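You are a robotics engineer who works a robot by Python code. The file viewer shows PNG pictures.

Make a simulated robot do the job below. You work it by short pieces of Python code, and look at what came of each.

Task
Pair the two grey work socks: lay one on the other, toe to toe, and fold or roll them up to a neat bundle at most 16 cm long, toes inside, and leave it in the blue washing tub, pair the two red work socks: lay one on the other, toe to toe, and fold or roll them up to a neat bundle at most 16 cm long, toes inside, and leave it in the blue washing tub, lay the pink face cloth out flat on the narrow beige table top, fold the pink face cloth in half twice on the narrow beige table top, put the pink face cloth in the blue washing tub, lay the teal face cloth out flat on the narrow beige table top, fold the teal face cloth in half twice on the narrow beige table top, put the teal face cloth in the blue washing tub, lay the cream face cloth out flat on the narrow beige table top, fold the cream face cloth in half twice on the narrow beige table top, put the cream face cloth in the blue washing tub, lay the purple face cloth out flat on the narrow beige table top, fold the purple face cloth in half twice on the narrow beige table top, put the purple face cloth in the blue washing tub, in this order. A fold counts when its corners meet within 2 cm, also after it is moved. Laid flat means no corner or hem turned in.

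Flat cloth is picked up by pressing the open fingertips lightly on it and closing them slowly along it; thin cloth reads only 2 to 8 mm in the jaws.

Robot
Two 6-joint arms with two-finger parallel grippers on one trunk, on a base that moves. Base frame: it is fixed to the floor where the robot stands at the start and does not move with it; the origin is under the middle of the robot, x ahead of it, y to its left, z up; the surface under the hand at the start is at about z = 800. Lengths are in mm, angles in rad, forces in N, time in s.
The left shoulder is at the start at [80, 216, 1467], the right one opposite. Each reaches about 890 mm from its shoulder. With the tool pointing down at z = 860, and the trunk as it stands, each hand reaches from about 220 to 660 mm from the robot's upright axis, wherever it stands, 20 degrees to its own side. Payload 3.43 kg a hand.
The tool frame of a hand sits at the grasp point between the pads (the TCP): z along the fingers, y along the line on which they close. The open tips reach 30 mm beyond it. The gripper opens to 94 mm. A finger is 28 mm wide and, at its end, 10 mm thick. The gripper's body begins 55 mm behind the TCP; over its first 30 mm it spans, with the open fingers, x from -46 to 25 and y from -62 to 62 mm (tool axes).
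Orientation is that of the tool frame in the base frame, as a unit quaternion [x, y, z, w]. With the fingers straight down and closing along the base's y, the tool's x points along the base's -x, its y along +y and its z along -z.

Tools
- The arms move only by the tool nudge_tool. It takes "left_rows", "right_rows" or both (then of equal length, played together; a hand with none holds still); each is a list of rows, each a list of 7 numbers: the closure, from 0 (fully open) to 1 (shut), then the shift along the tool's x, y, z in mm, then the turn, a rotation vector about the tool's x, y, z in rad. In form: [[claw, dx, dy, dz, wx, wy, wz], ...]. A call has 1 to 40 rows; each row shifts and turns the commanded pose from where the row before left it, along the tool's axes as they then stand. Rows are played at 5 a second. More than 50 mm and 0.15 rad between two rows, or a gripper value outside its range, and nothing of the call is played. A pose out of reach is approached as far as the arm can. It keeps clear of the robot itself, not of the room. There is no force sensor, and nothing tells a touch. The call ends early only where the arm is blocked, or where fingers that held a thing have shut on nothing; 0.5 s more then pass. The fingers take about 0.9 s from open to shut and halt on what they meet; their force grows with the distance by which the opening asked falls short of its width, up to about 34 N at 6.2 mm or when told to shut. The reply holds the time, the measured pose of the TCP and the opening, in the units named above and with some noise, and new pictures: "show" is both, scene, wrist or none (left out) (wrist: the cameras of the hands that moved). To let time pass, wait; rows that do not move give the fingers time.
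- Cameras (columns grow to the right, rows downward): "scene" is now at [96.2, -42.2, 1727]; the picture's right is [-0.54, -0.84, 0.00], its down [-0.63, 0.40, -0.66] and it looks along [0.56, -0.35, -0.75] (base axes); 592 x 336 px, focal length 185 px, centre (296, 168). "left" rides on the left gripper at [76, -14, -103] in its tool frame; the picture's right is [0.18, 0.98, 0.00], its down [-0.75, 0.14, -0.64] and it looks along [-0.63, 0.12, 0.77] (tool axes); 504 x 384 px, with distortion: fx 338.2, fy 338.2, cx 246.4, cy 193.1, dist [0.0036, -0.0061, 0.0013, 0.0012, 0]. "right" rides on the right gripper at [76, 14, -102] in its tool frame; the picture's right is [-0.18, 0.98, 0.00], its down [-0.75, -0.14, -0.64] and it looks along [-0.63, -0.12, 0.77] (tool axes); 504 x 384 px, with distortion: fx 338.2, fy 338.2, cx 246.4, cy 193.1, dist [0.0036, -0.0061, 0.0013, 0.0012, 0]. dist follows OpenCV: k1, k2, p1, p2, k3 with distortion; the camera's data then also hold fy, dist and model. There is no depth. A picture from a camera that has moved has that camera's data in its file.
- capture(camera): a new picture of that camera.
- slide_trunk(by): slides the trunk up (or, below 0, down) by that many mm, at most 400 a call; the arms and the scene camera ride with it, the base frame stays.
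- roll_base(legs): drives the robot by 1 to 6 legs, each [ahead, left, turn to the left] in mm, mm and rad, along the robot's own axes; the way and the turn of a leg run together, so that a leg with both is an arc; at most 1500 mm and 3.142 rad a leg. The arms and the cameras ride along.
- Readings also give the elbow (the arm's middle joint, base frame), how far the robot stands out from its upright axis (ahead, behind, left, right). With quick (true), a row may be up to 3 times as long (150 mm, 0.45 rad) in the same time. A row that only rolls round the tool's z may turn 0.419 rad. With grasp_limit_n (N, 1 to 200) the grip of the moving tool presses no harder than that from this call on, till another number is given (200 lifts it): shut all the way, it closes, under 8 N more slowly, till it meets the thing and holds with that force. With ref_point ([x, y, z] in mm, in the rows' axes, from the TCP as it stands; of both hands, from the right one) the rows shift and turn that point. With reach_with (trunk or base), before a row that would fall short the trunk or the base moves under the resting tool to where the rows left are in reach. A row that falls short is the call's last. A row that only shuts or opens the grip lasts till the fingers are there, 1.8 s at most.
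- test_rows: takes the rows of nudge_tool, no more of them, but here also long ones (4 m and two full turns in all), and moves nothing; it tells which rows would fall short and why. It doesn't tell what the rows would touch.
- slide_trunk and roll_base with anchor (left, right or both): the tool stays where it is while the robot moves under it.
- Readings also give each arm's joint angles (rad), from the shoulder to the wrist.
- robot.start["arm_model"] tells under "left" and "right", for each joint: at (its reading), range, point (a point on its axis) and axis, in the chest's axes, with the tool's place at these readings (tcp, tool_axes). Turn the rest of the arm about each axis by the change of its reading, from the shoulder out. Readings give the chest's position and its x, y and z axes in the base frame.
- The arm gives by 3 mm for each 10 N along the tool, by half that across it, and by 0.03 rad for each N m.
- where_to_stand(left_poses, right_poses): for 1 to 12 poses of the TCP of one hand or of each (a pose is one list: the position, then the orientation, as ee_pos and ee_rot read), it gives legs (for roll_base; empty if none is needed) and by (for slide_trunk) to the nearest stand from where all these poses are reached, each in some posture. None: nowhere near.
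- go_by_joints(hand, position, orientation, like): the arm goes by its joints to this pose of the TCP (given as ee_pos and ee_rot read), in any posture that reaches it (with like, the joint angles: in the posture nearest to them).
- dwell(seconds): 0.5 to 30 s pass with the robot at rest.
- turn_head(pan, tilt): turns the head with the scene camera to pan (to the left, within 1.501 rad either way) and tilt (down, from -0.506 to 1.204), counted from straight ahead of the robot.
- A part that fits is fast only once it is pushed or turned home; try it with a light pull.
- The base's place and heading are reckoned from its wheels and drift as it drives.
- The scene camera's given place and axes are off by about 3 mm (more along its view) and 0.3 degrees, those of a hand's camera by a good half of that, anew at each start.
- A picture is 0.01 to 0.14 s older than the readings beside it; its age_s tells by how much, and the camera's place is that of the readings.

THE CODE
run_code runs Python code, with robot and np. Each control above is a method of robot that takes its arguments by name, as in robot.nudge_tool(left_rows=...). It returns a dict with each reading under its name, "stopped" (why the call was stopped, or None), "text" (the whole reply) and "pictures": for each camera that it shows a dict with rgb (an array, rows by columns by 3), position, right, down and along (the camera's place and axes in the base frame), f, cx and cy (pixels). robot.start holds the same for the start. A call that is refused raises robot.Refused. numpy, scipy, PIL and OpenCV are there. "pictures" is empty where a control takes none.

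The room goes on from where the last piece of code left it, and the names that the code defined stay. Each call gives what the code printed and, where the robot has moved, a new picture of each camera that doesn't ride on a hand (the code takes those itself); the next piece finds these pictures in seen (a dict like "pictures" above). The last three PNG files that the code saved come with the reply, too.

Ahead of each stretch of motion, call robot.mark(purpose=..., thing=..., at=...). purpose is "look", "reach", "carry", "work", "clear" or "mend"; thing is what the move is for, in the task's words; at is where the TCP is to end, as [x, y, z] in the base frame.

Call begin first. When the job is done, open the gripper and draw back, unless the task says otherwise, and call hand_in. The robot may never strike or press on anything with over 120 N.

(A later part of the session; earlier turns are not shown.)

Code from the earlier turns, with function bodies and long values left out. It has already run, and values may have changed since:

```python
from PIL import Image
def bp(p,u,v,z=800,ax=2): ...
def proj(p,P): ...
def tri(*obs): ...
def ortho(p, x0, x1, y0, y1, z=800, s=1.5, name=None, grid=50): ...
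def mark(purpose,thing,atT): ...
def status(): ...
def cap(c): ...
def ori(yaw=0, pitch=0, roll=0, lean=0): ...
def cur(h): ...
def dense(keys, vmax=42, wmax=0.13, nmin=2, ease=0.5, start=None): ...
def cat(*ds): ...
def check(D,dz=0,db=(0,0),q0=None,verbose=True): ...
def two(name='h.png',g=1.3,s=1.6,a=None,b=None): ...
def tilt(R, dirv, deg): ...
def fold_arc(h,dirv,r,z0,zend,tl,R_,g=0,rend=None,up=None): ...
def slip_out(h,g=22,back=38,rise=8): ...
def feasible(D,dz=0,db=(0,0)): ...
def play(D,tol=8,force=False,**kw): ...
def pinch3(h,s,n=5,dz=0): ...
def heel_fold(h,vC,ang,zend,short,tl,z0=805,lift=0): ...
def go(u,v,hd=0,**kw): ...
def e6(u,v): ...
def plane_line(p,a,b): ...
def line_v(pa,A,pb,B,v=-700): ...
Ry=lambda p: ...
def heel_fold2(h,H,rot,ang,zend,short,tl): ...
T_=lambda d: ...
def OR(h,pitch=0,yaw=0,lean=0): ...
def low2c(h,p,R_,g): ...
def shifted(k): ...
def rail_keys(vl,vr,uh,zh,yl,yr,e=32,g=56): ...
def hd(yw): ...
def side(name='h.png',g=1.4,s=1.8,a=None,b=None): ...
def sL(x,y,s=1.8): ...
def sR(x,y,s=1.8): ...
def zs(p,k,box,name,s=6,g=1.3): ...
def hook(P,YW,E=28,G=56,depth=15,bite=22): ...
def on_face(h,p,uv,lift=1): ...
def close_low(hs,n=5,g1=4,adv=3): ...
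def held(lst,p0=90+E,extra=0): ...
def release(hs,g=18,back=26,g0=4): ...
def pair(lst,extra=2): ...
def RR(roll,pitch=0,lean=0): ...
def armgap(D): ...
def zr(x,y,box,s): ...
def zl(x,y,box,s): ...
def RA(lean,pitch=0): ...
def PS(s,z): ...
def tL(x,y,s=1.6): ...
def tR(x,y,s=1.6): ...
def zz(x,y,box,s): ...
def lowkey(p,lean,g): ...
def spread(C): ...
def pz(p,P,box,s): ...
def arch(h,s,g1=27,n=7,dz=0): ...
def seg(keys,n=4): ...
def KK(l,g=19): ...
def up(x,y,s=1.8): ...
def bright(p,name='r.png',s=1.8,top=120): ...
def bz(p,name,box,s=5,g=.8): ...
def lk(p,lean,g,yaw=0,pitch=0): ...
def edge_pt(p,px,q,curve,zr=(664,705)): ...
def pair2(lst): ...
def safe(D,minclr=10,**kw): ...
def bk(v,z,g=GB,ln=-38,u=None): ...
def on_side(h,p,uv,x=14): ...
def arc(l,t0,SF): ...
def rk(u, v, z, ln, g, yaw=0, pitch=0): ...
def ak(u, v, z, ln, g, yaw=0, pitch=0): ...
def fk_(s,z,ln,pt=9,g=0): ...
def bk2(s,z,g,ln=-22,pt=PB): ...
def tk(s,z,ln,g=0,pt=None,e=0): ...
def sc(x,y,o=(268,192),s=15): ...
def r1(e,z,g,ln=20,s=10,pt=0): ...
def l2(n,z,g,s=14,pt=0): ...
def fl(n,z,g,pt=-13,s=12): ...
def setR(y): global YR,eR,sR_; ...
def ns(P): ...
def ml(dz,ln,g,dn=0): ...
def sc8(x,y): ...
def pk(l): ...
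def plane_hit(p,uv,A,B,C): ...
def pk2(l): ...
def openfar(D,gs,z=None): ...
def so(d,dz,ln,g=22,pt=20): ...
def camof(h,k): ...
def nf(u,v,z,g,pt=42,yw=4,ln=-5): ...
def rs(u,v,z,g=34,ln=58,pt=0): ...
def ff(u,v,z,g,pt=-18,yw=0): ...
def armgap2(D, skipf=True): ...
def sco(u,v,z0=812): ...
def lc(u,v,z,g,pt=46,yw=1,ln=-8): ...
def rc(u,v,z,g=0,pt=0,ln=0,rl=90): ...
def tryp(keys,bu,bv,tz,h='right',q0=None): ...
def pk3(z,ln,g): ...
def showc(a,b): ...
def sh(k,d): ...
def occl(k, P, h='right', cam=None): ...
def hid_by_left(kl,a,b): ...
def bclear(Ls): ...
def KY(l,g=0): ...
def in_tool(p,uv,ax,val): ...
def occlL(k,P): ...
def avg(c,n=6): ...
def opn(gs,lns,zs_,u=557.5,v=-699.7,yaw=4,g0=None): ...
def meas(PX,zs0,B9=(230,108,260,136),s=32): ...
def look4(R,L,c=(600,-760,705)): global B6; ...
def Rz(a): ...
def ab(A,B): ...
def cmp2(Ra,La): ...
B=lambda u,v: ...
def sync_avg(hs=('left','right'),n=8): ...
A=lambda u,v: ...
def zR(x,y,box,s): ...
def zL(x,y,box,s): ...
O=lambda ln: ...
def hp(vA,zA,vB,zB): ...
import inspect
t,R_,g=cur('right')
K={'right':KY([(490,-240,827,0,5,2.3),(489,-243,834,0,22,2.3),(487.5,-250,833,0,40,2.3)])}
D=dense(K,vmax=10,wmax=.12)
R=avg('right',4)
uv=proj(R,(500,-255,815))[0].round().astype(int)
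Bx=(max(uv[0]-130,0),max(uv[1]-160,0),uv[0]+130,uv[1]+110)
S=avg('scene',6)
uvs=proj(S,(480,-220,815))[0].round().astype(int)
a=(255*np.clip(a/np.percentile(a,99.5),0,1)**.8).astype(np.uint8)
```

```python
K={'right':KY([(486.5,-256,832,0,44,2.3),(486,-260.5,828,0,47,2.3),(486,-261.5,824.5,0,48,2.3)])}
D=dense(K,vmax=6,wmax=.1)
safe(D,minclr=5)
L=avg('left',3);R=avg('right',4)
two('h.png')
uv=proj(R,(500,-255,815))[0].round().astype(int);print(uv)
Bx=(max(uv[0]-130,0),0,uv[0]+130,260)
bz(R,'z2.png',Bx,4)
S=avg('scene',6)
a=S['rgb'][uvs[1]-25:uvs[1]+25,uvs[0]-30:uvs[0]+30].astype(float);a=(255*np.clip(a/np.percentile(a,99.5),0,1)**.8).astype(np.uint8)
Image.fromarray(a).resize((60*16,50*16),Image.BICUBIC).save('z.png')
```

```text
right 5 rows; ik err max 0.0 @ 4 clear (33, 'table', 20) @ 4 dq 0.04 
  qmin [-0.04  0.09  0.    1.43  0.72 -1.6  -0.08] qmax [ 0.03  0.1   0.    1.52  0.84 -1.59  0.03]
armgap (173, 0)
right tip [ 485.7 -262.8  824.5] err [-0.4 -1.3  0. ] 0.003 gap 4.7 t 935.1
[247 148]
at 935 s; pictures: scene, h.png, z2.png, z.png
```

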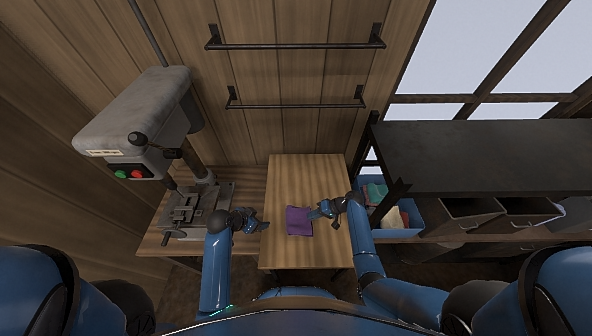

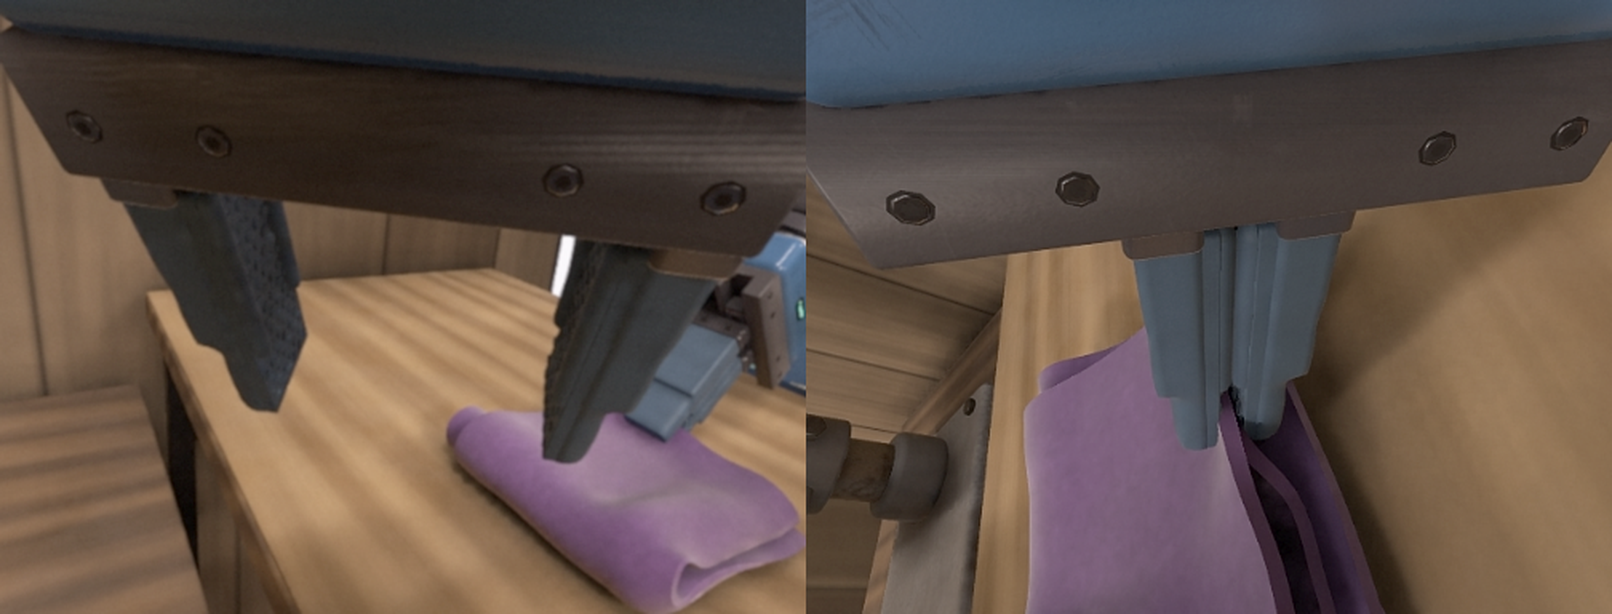

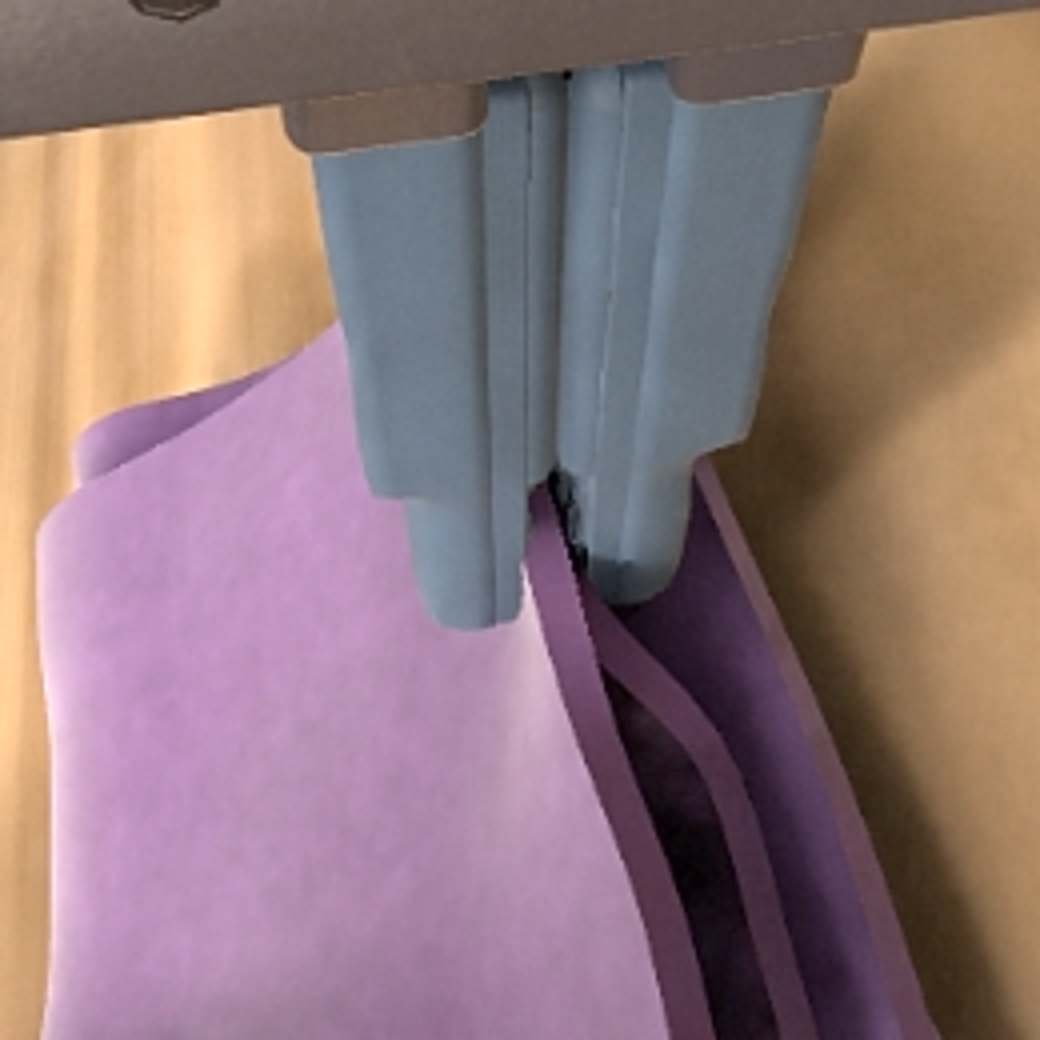

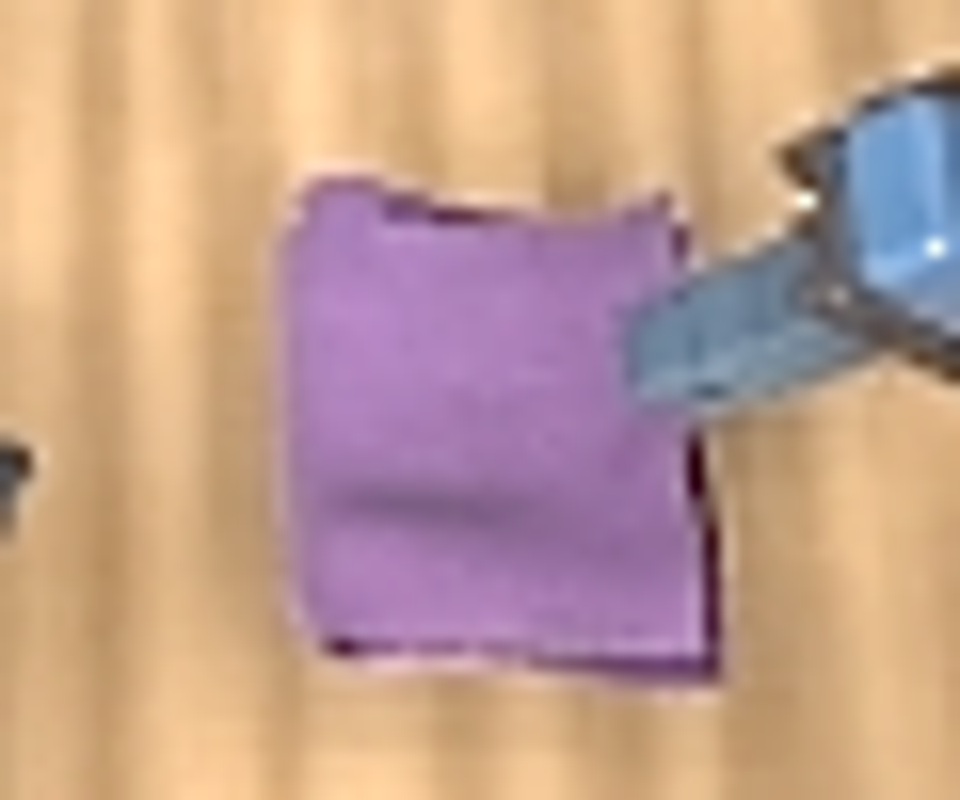

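```python
def sz(x,y): return (uvs[0]-30+(x+.5)/16-.5,uvs[1]-25+(y+.5)/16-.5)
for nm,q,zs_ in [('far L4',(668,196),(825,835,842)),('far low',(690,232),(808,818,825)),('near top',(703,655),(818,824)),('near low',(720,683),(804,809)),('crease far',(290,240),(815,)),('crease near',(295,620),(812,))]:
    print(nm,[(bp(S,*sz(*q),z)-[2,-1.8,0]).round(1).tolist() for z in zs_])
for q in [(695,465),(760,630),(840,840),(915,1035)]:
    print('L2',[bp(R,*zz(*q,Bx,4),z).round(1).tolist() for z in (808,811)])
for q in [(530,500),(527,570),(575,750),(635,900),(668,1035)]:
    print('L4top',[bp(R,*zz(*q,Bx,4),z).round(1).tolist() for z in (822,828,834,840)])
for q in [(610,630),(720,740),(770,880),(810,1035)]:
    print('L3top',[bp(R,*zz(*q,Bx,4),z).round(1).tolist() for z in (816,819,822)])
```

```text
far L4 [[542.0, -271.8, 825.0], [537.0, -271.0, 835.0], [533.5, -270.5, 842.0]]
far low [[538.4, -279.4, 808.0], [533.5, -278.6, 818.0], [530.1, -278.0, 825.0]]
near top [[405.7, -276.0, 818.0], [403.7, -275.5, 824.0]]
near low [[402.6, -281.6, 804.0], [401.0, -281.1, 809.0]]
crease far [[532.2, -156.7, 815.0]]
crease near [[417.4, -162.1, 812.0]]
L2 [[487.9, -275.5, 808.0], [485.9, -277.6, 811.0]]
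L2 [[466.5, -278.0, 808.0], [465.1, -279.9, 811.0]]
L2 [[444.5, -280.2, 808.0], [443.7, -282.1, 811.0]]
L2 [[427.7, -281.9, 808.0], [427.3, -283.8, 811.0]]
L4top [[486.7, -262.0, 822.0], [482.4, -267.4, 828.0], [478.0, -272.9, 834.0], [473.7, -278.3, 840.0]]
L4top [[479.1, -259.6, 822.0], [475.2, -265.2, 828.0], [471.3, -270.8, 834.0], [467.4, -276.4, 840.0]]
L4top [[458.1, -261.9, 822.0], [455.4, -267.3, 828.0], [452.8, -272.8, 834.0], [450.1, -278.2, 840.0]]
L4top [[442.7, -265.9, 822.0], [440.9, -271.1, 828.0], [439.2, -276.3, 834.0], [437.4, -281.5, 840.0]]
L4top [[431.4, -266.6, 822.0], [430.3, -271.8, 828.0], [429.2, -276.9, 834.0], [428.1, -282.1, 840.0]]
L3top [[470.9, -264.6, 816.0], [469.3, -267.1, 819.0], [467.6, -269.6, 822.0]]
L3top [[454.9, -275.3, 816.0], [453.7, -277.5, 819.0], [452.5, -279.7, 822.0]]
L3top [[441.5, -277.0, 816.0], [440.7, -279.1, 819.0], [439.9, -281.3, 822.0]]
L3top [[429.0, -277.0, 816.0], [428.5, -279.1, 819.0], [428.1, -281.3, 822.0]]
at 935 s; pictures: none, as the robot has not moved
```

```python
mark('clear','purple face cloth',(487,-318,862))
t,R_,g=cur('right')
B_=t-R_[:,1]*4.7/2;print(B_)
D=opn([10,16,22],[48,48,48],[B_[2]]*3,u=B_[0],v=B_[1],yaw=2.3,g0=6)
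k=D['right'][-1]
D2=dense({'right':[(k[0]+np.array([0,-9,1.]),k[1],22),(k[0]+np.array([0,-22,6.]),ori(yaw=4,lean=48,pitch=2),26),(np.array([490,-298,846.]),ori(yaw=6,lean=45,pitch=8),80)]},vmax=12,start={'right':k})
safe(cat(D,D2),minclr=5)
L=avg('left',3);R=avg('right',5);R1=R
two('h.png')
uv=proj(R,(540,-275,815))[0].round().astype(int);print(uv)
B1=(max(uv[0]-55,0),uv[1]-50,uv[0]+55,uv[1]+50)
bz(R,'z2.png',B1,9)
S=avg('scene',6)
a=S['rgb'][uvs[1]-25:uvs[1]+25,uvs[0]-30:uvs[0]+30].astype(float);a=(255*np.clip(a/np.percentile(a,99.5),0,1)**.8).astype(np.uint8)
Image.fromarray(a).resize((60*16,50*16),Image.BICUBIC).save('z.png')
```

```text
[ 486.06310552 -263.07119015  822.75360966]
right 10 rows; ik err max 0.0 @ 4 clear (9, 'post', 17) @ 9 dq 0.04 
  qmin [ 0.02  0.04  0.    1.43  0.8  -1.64 -0.11] qmax [ 0.11  0.1   0.    1.58  0.84 -1.59 -0.05]
armgap (168, 3)
right tip [ 489.5 -299.4  846. ] err [-0.6 -1.3 -0. ] 0.006 gap 80.3 t 937.8
[247 167]
at 938 s; pictures: scene, h.png, z2.png, z.png
```

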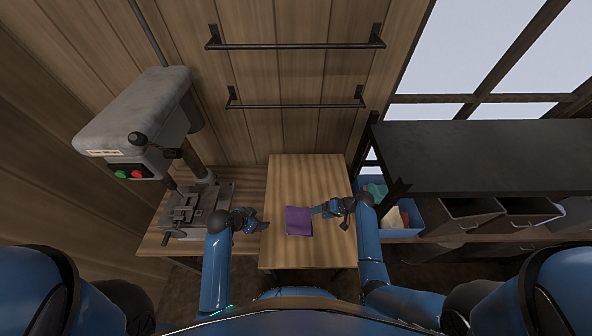

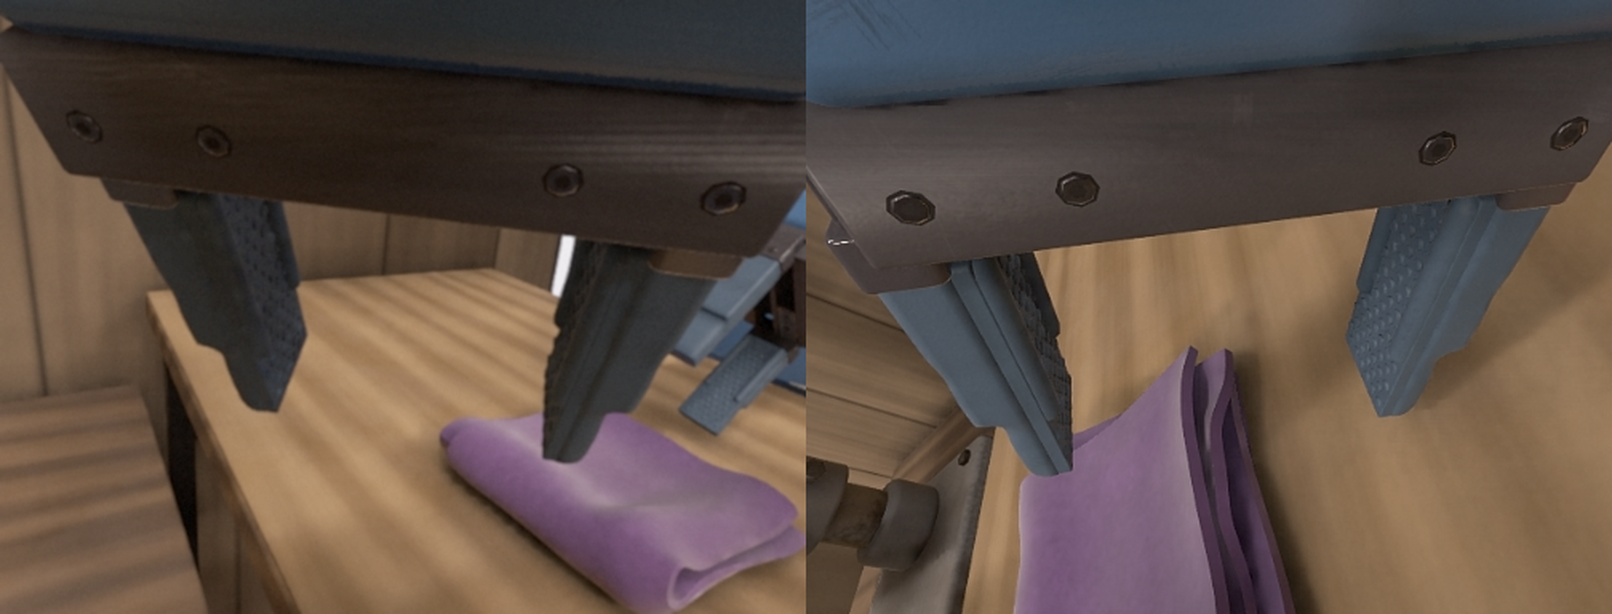

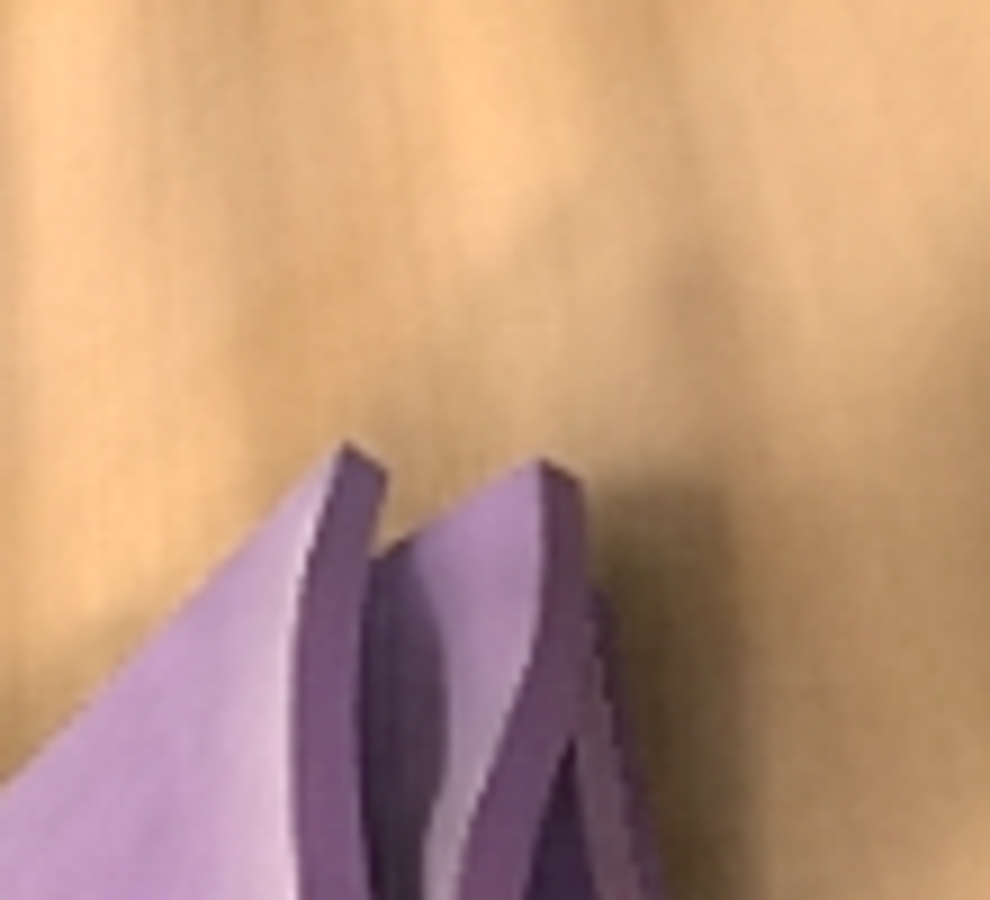

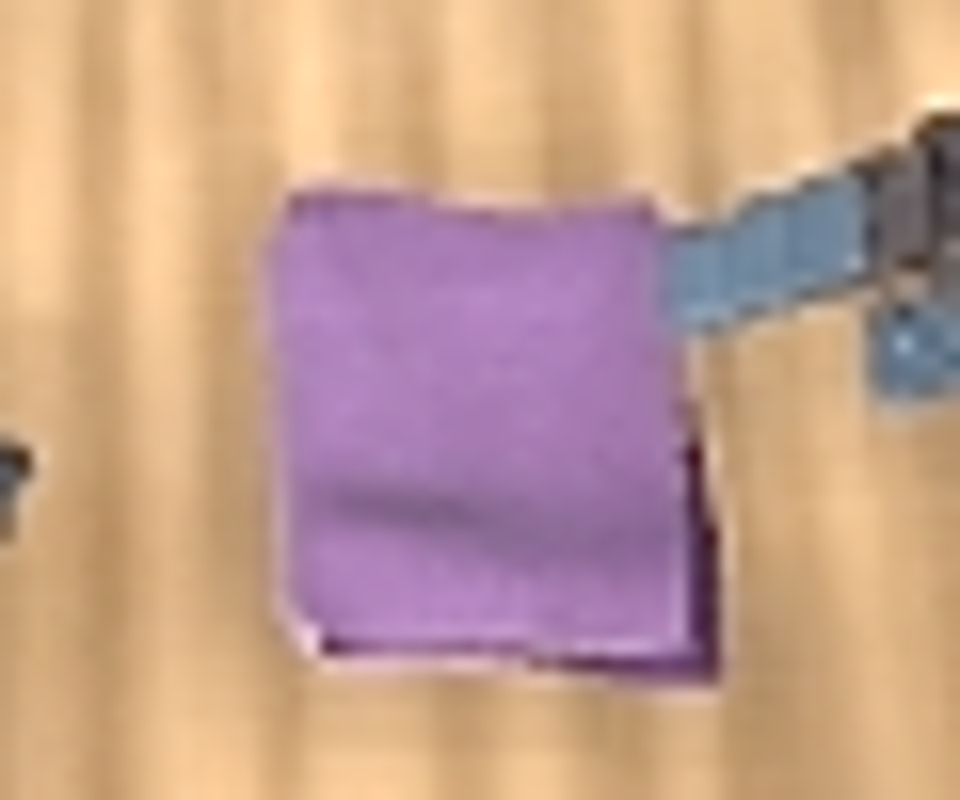

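```python
mark('reach','purple face cloth',(486,-258,897))
K={'right':[(np.array([491,-282,864.]),ori(yaw=5,lean=24,pitch=10),90),(np.array([492,-258,868.]),ori(yaw=5,pitch=12,lean=-3),92)]}
D=dense(K,vmax=25)
safe(D,minclr=8)
R=avg('right',5);R2=R;L=avg('left',3)
two('h.png')
uv=proj(R,(540,-275,815))[0].round().astype(int);print(uv)
B2=(max(uv[0]-55,0),uv[1]-50,uv[0]+55,uv[1]+50)
bz(R,'z2.png',B2,9)
```

```text
right 8 rows; ik err max 0.0 @ 1 clear (21, 'post', 17) @ 0 dq 0.14 
  qmin [-0.48  0.01  0.    1.64 -0.13 -1.72 -0.06] qmax [ 0.08  0.08  0.    1.86  0.74 -1.61  0.36]
armgap (103, 7)
right tip [ 491.6 -259.5  867.2] err [-0.3 -1.3 -0.8] 0.007 gap 89.3 t 939.8
[232 137]
at 940 s; pictures: scene, h.png, z2.png
```

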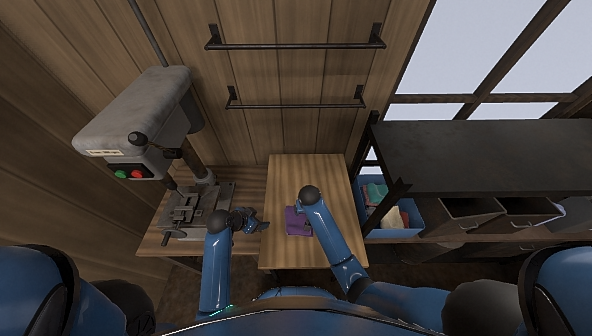

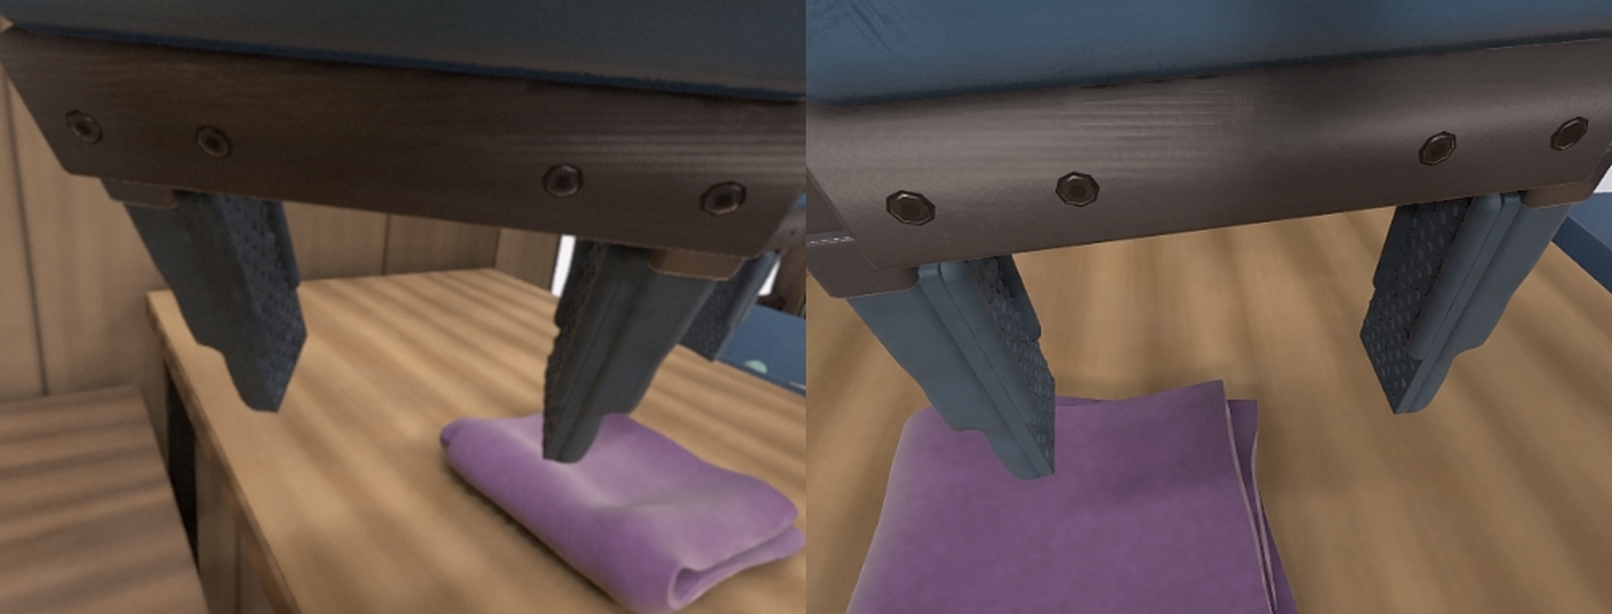

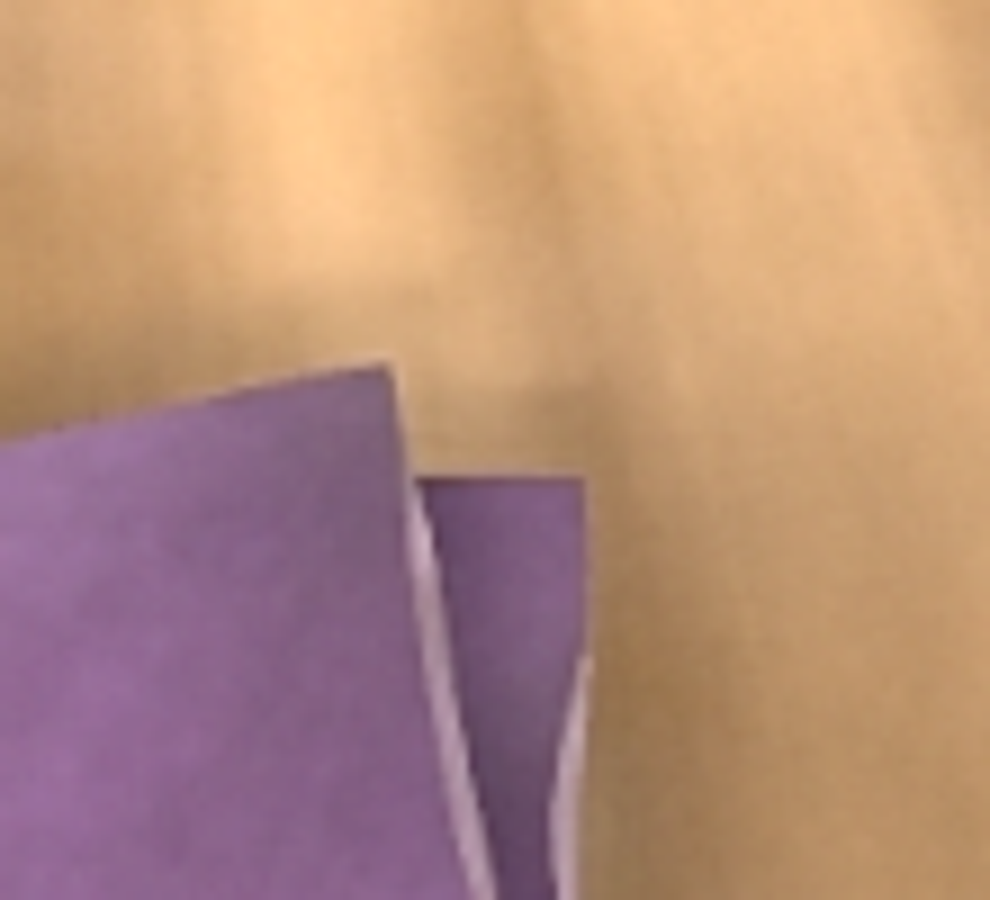

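```python
C4,e4=tri((R1,*zz(346,440,B1,9)),(R2,*zz(388,363,B2,9)))
C3,e3=tri((R1,*zz(541,458,B1,9)),(R2,*zz(584,478,B2,9)))
print(C4.round(1),e4,C3.round(1),e3)
spread([C4,C3,(542,-274.5,810),(536.5,-274,805)])
for nm,X in (('L2',(542,-274.5,810)),('L1',(536.5,-274,805))):
    print(nm,pz(R1,X,B1,9),pz(R2,X,B2,9))
ortho(R2,440,580,-310,-130,z=820,s=5,name='z.png',grid=20)
ortho(S,380,580,-310,-110,z=815,s=4,name='z3.png',grid=20);
```

```text
[ 542.3 -267.7  821.6] [array([0.1, 0.2]), array([ 0.1, -0.3])] [ 534.2 -281.1  816.8] [array([0.3, 0.5]), array([ 0.1, -0.6])]
xy
 [[ 0. 16.  7.  9.]
 [16.  0. 10.  7.]
 [ 7. 10.  0.  6.]
 [ 9.  7.  6.  0.]] 
3d
 [[ 0. 16. 13. 19.]
 [16.  0. 12. 14.]
 [13. 12.  0.  7.]
 [19. 14.  7.  0.]]
L2 [527. 454.] [474. 473.]
L1 [581. 543.] [474. 575.]
at 940 s; pictures: z.png, z3.png
```

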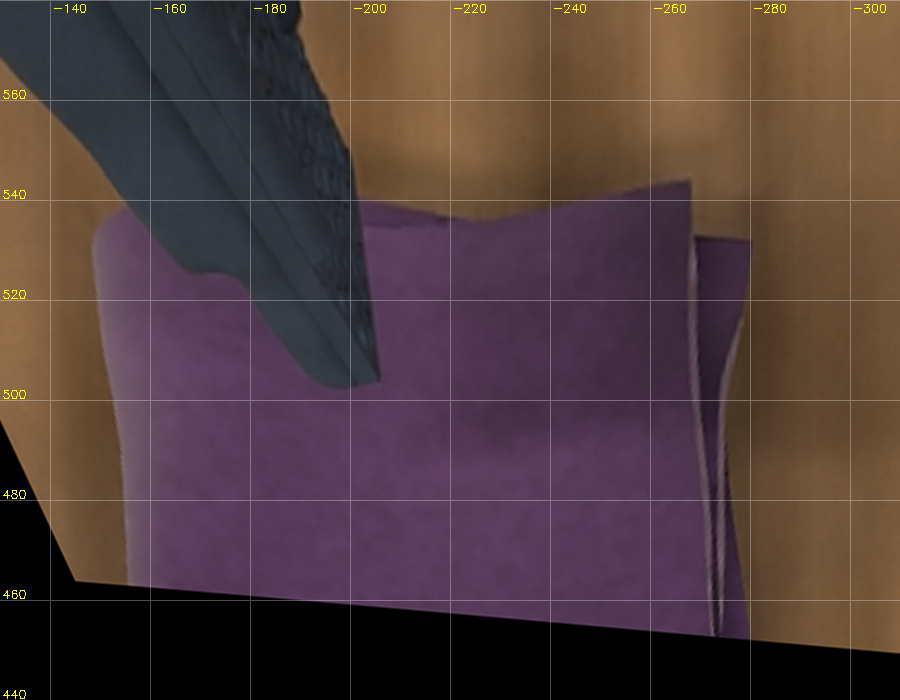

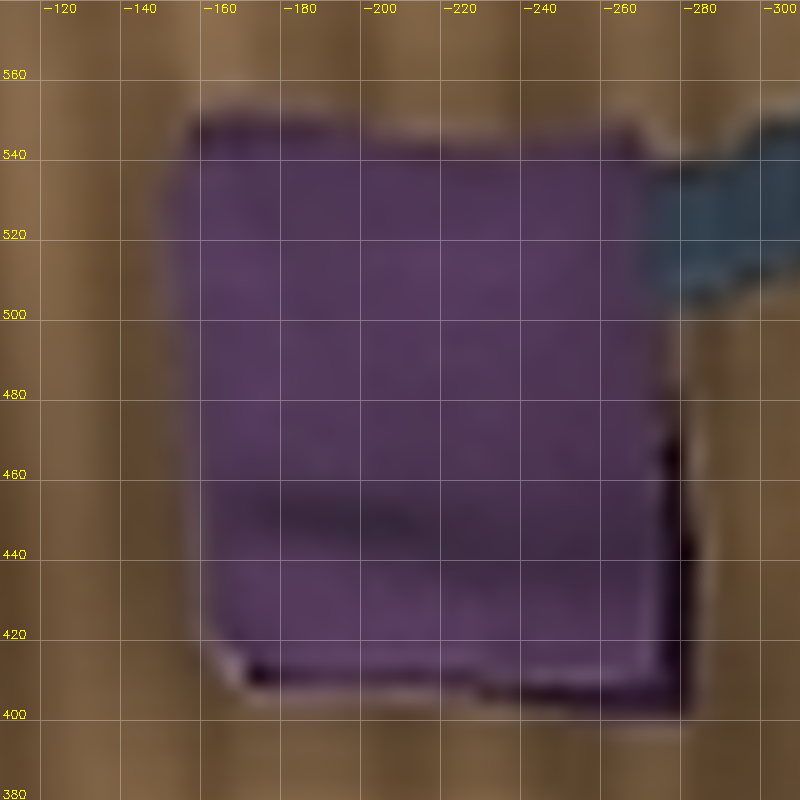

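```python
for nm,q in [('crease',(908,420)),('crease',(893,470)),('crease',(877,530)),('crease',(850,605))]:
    x=503-(q[0]/1.6-504);y=383-q[1]/1.6
    print(nm,[bp(R2,x,y,z).round(1).tolist() for z in (812,816,820)])
YW=4.0
def hq(g,zA,zB=817.6,B=(493.5,-236.0)):
    h=np.sqrt(g*g-(zB-zA)**2);a=np.radians(YW)
    return ab((B[0]-h*np.sin(a),B[1]+h*np.cos(a),zA),(B[0],B[1],zB))
k=hq(93,801.6);print(k[0],k[1][:,1],k[1][:,2])
mark('reach','purple face cloth',k[0]-30*k[1][:,2])
K={'right':[(np.array([491,-212,861.]),ori(yaw=YW,pitch=5,lean=-7),93),(k[0]+[0,1.5,32],k[1],93),(k[0]+[0,1,12],k[1],93),k]}
D=dense(K,vmax=[30,25,14,7])
check(D);print(armgap({'right':D['right'],'left':[cur('left')]*len(D['right'])}))
kk=[hq(g,z) for g,z in((85,801.6),(77,801.7),(69,801.9),(61,802.1),(53,802.4),(46,802.8),(39,803.3),(33,803.8))]
print(armgap({'right':kk,'left':[cur('left')]*len(kk)}));print([round(np.degrees(np.arcsin(x[1][2,1])),1) for x in kk])
```

```text
crease [[539.0, -144.1, 812.0], [535.4, -146.6, 816.0], [531.9, -149.1, 820.0]]
crease [[515.8, -146.8, 812.0], [512.8, -149.2, 816.0], [509.7, -151.6, 820.0]]
crease [[492.5, -150.1, 812.0], [490.1, -152.4, 816.0], [487.6, -154.7, 820.0]]
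crease [[469.0, -151.4, 812.0], [467.1, -153.7, 816.0], [465.2, -156.0, 820.0]]
[ 490.304689   -190.30492381  809.6       ] [-0.06871637  0.98268981 -0.17204301] [ 0.01200111 -0.17162392 -0.98508944]
right 8 rows; ik err max 0.0 @ 2 clear (81, 'table', 30) @ 7 dq 0.14 
  qmin [-0.62  0.13  0.    1.3  -0.15 -1.83  0.39] qmax [-0.51  0.33  0.    1.76 -0.14 -1.72  0.54]
(37, 7)
(29, 7)
[np.float64(-10.8), np.float64(-11.9), np.float64(-13.2), np.float64(-14.7), np.float64(-16.7), np.float64(-18.8), np.float64(-21.5), np.float64(-24.7)]
at 940 s; pictures: none, as the robot has not moved
```

```python
safe(D,minclr=8)
L=avg('left',3);R=avg('right',4)
two('h.png');status()
```

```text
right 8 rows; ik err max 0.0 @ 2 clear (81, 'table', 30) @ 7 dq 0.14 
  qmin [-0.62  0.13  0.    1.3  -0.15 -1.83  0.39] qmax [-0.51  0.33  0.    1.76 -0.14 -1.72  0.54]
armgap (37, 7)
right tip [ 489.5 -191.2  809.8] err [-0.8 -0.9  0.2] 0.004 gap 92.5 t 941.6
t 941.6 base [  25. -213.] 0.003 chest z 1390.1
left [426.7 -49.6 940.6] z [ 0.4  -0.34 -0.85] y [ 0.65  0.76 -0.  ] gap 70.2 q [0.059, -0.291, 0.0, 2.238, 0.379, -1.525, -0.698] elb [  35.    2. 1033.]
right [ 489.2 -186.1  839.4] z [ 0.01 -0.17 -0.99] y [-0.07  0.98 -0.17] gap 92.5 q [-0.621, 0.325, 0.0, 1.309, -0.148, -1.723, 0.539] elb [ 227. -337. 1059.]
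at 942 s; pictures: scene, h.png
```

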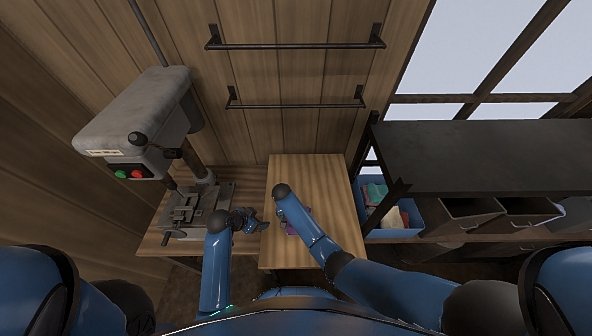

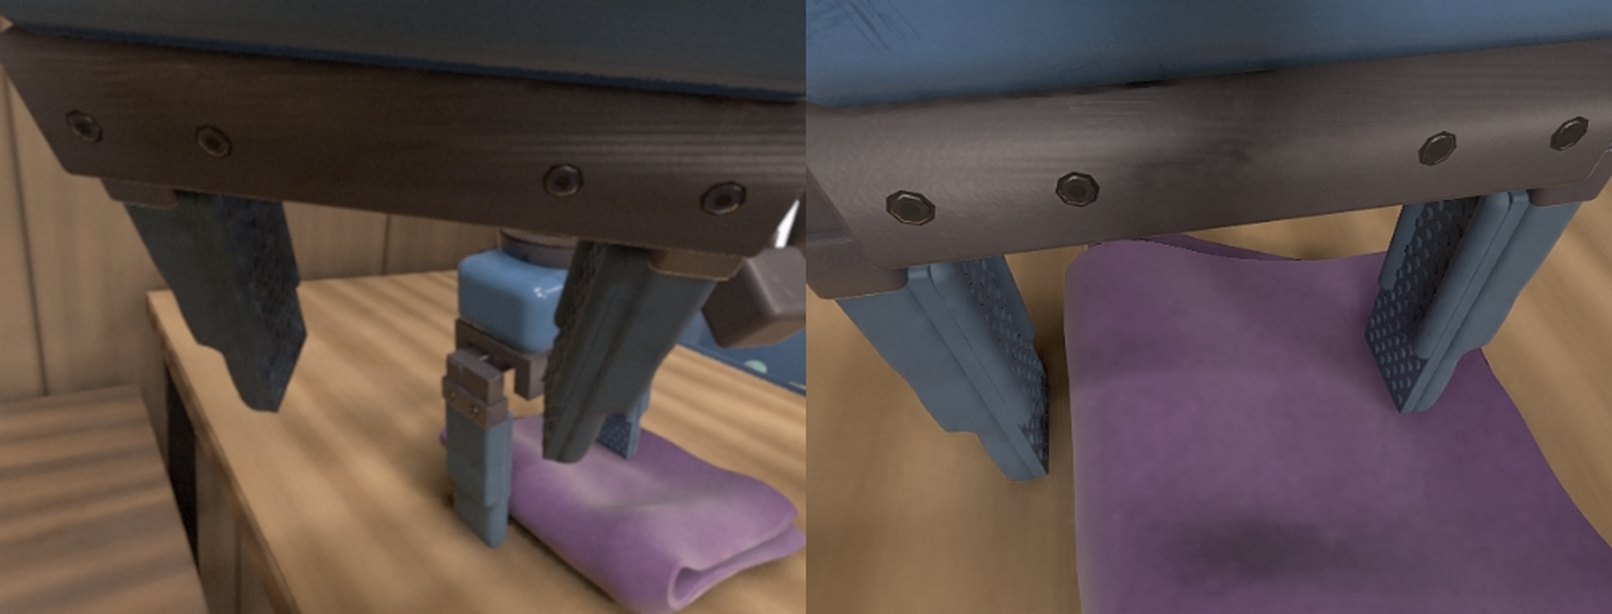

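```python
mark('work','purple face cloth',(492,-200,838))
kk=[hq(g,z,zB=816.8) for g,z in((93,801.2),(87,801.2),(81,801.2),(75,801.3),(69,801.5),(63,801.7),(58,801.9))]
safe({'right':kk},minclr=8)
L=avg('left',3);R=avg('right',4)
two('h.png')
uv=proj(L,(440,-200,815))[0].round().astype(int);print(uv)
bz(L,'z.png',(0,0,240,170),5)
```

```text
right 7 rows; ik err max 0.0 @ 5 clear (74, 'table', 30) @ 6 dq 0.02 
  qmin [-0.62  0.33  0.    1.28 -0.22 -1.75  0.53] qmax [-0.62  0.33  0.    1.3  -0.14 -1.72  0.54]
armgap (38, 0)
right tip [ 490.7 -208.3  810. ] err [-0.9 -0.3  0.7] 0.004 gap 57.2 t 943.3
[104  49]
at 943 s; pictures: scene, h.png, z.png
```

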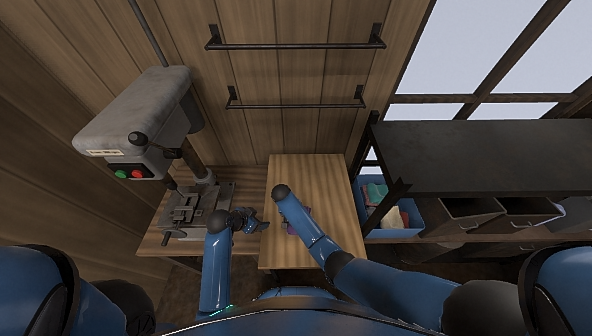

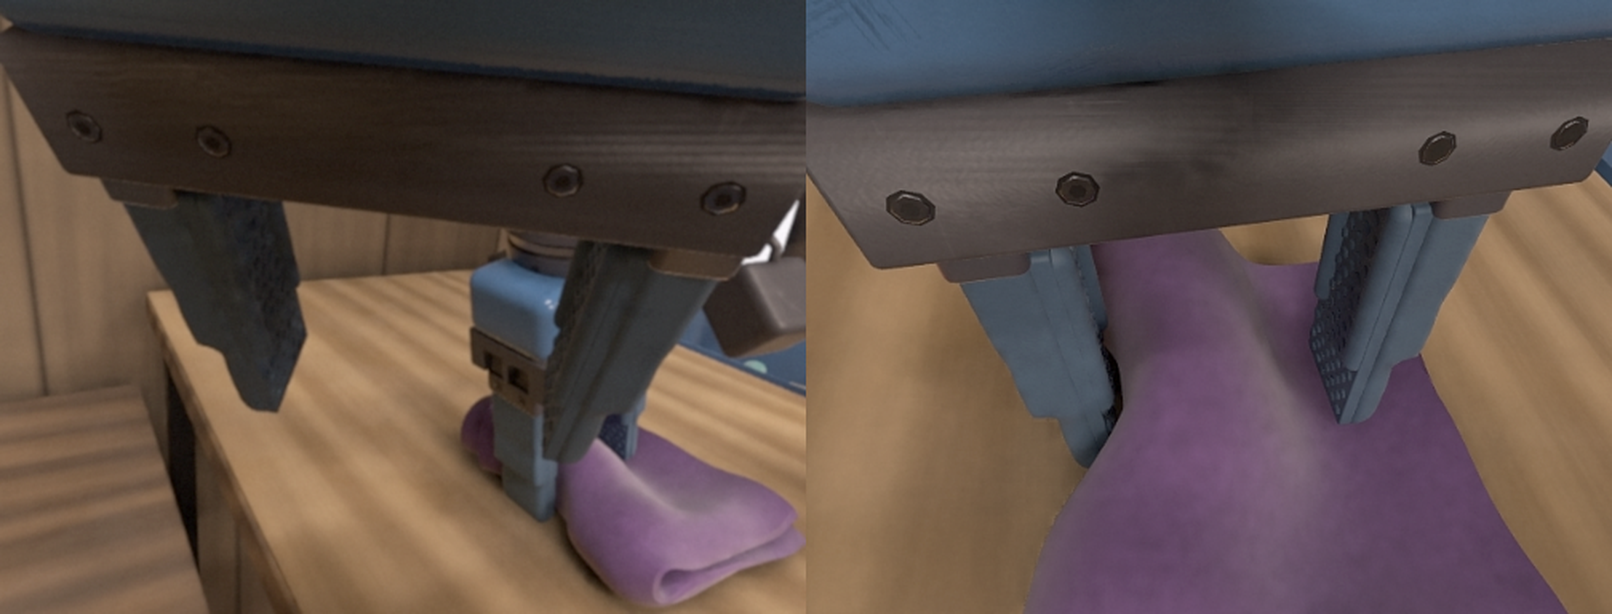

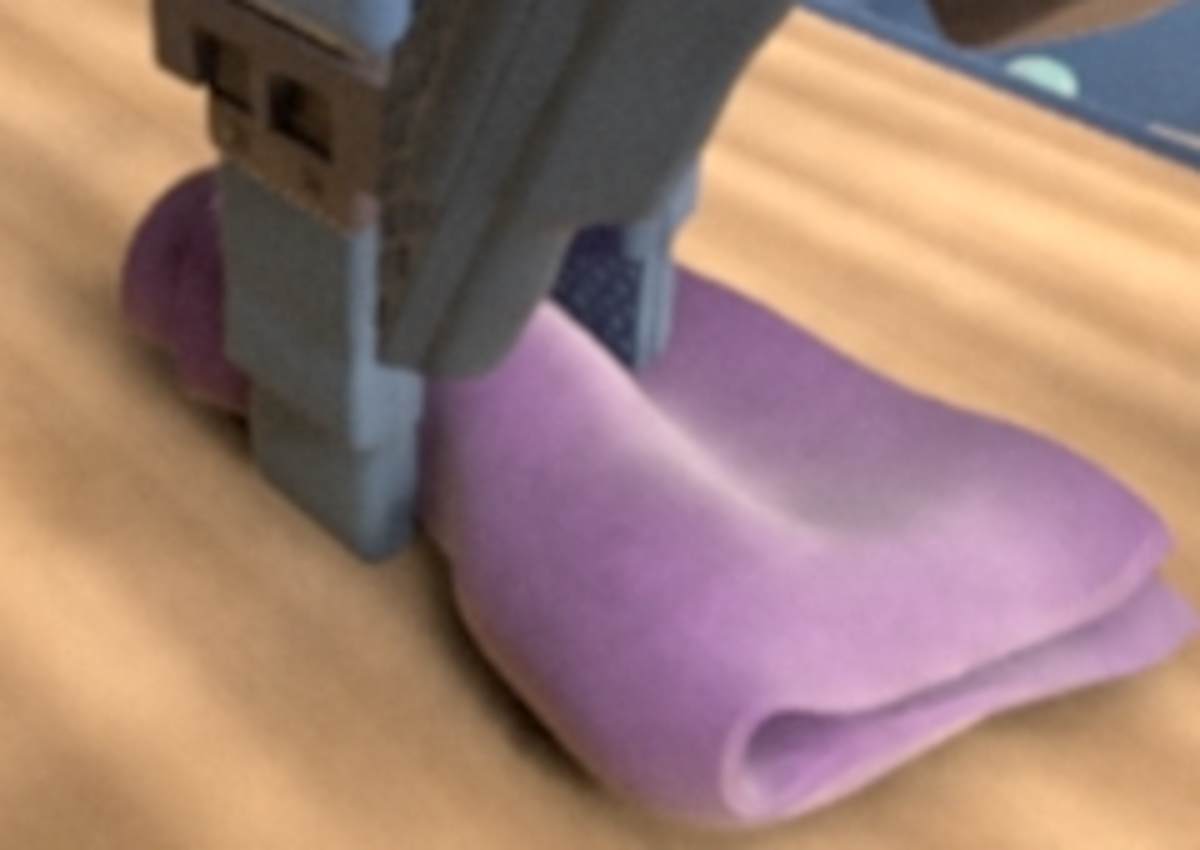

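```python
B_=(493.5,-236.0)
kk=[rk(B_[0],B_[1],z,ln,g,yaw=YW) for g,z,ln in((52,816.8,-16.3),(46,816.9,-18),(40,817.2,-20),(34,817.5,-21.5),(28,817.8,-22),(23,818.2,-22))]
print([round((k[0]+k[1][:,1]*k[2]/2)[2],1) for k in kk])
safe({'right':kk},minclr=8)
L=avg('left',3);R=avg('right',4)
two('h.png')
bz(L,'z.png',(0,0,240,170),5)
```

```text
[np.float64(802.2), np.float64(802.7), np.float64(803.5), np.float64(805.0), np.float64(807.3), np.float64(809.6)]
right 6 rows; ik err max 0.0 @ 4 clear (66, 'table', 30) @ 3 dq 0.03 
  qmin [-0.65  0.34  0.    1.22 -0.33 -1.79  0.53] qmax [-0.63  0.36  0.    1.27 -0.24 -1.75  0.54]
armgap (38, 3)
right tip [ 491.8 -226.4  813.7] err [-0.9 -0.9 -0.2] 0.007 gap 24.8 t 945.6
at 946 s; pictures: scene, h.png, z.png
```

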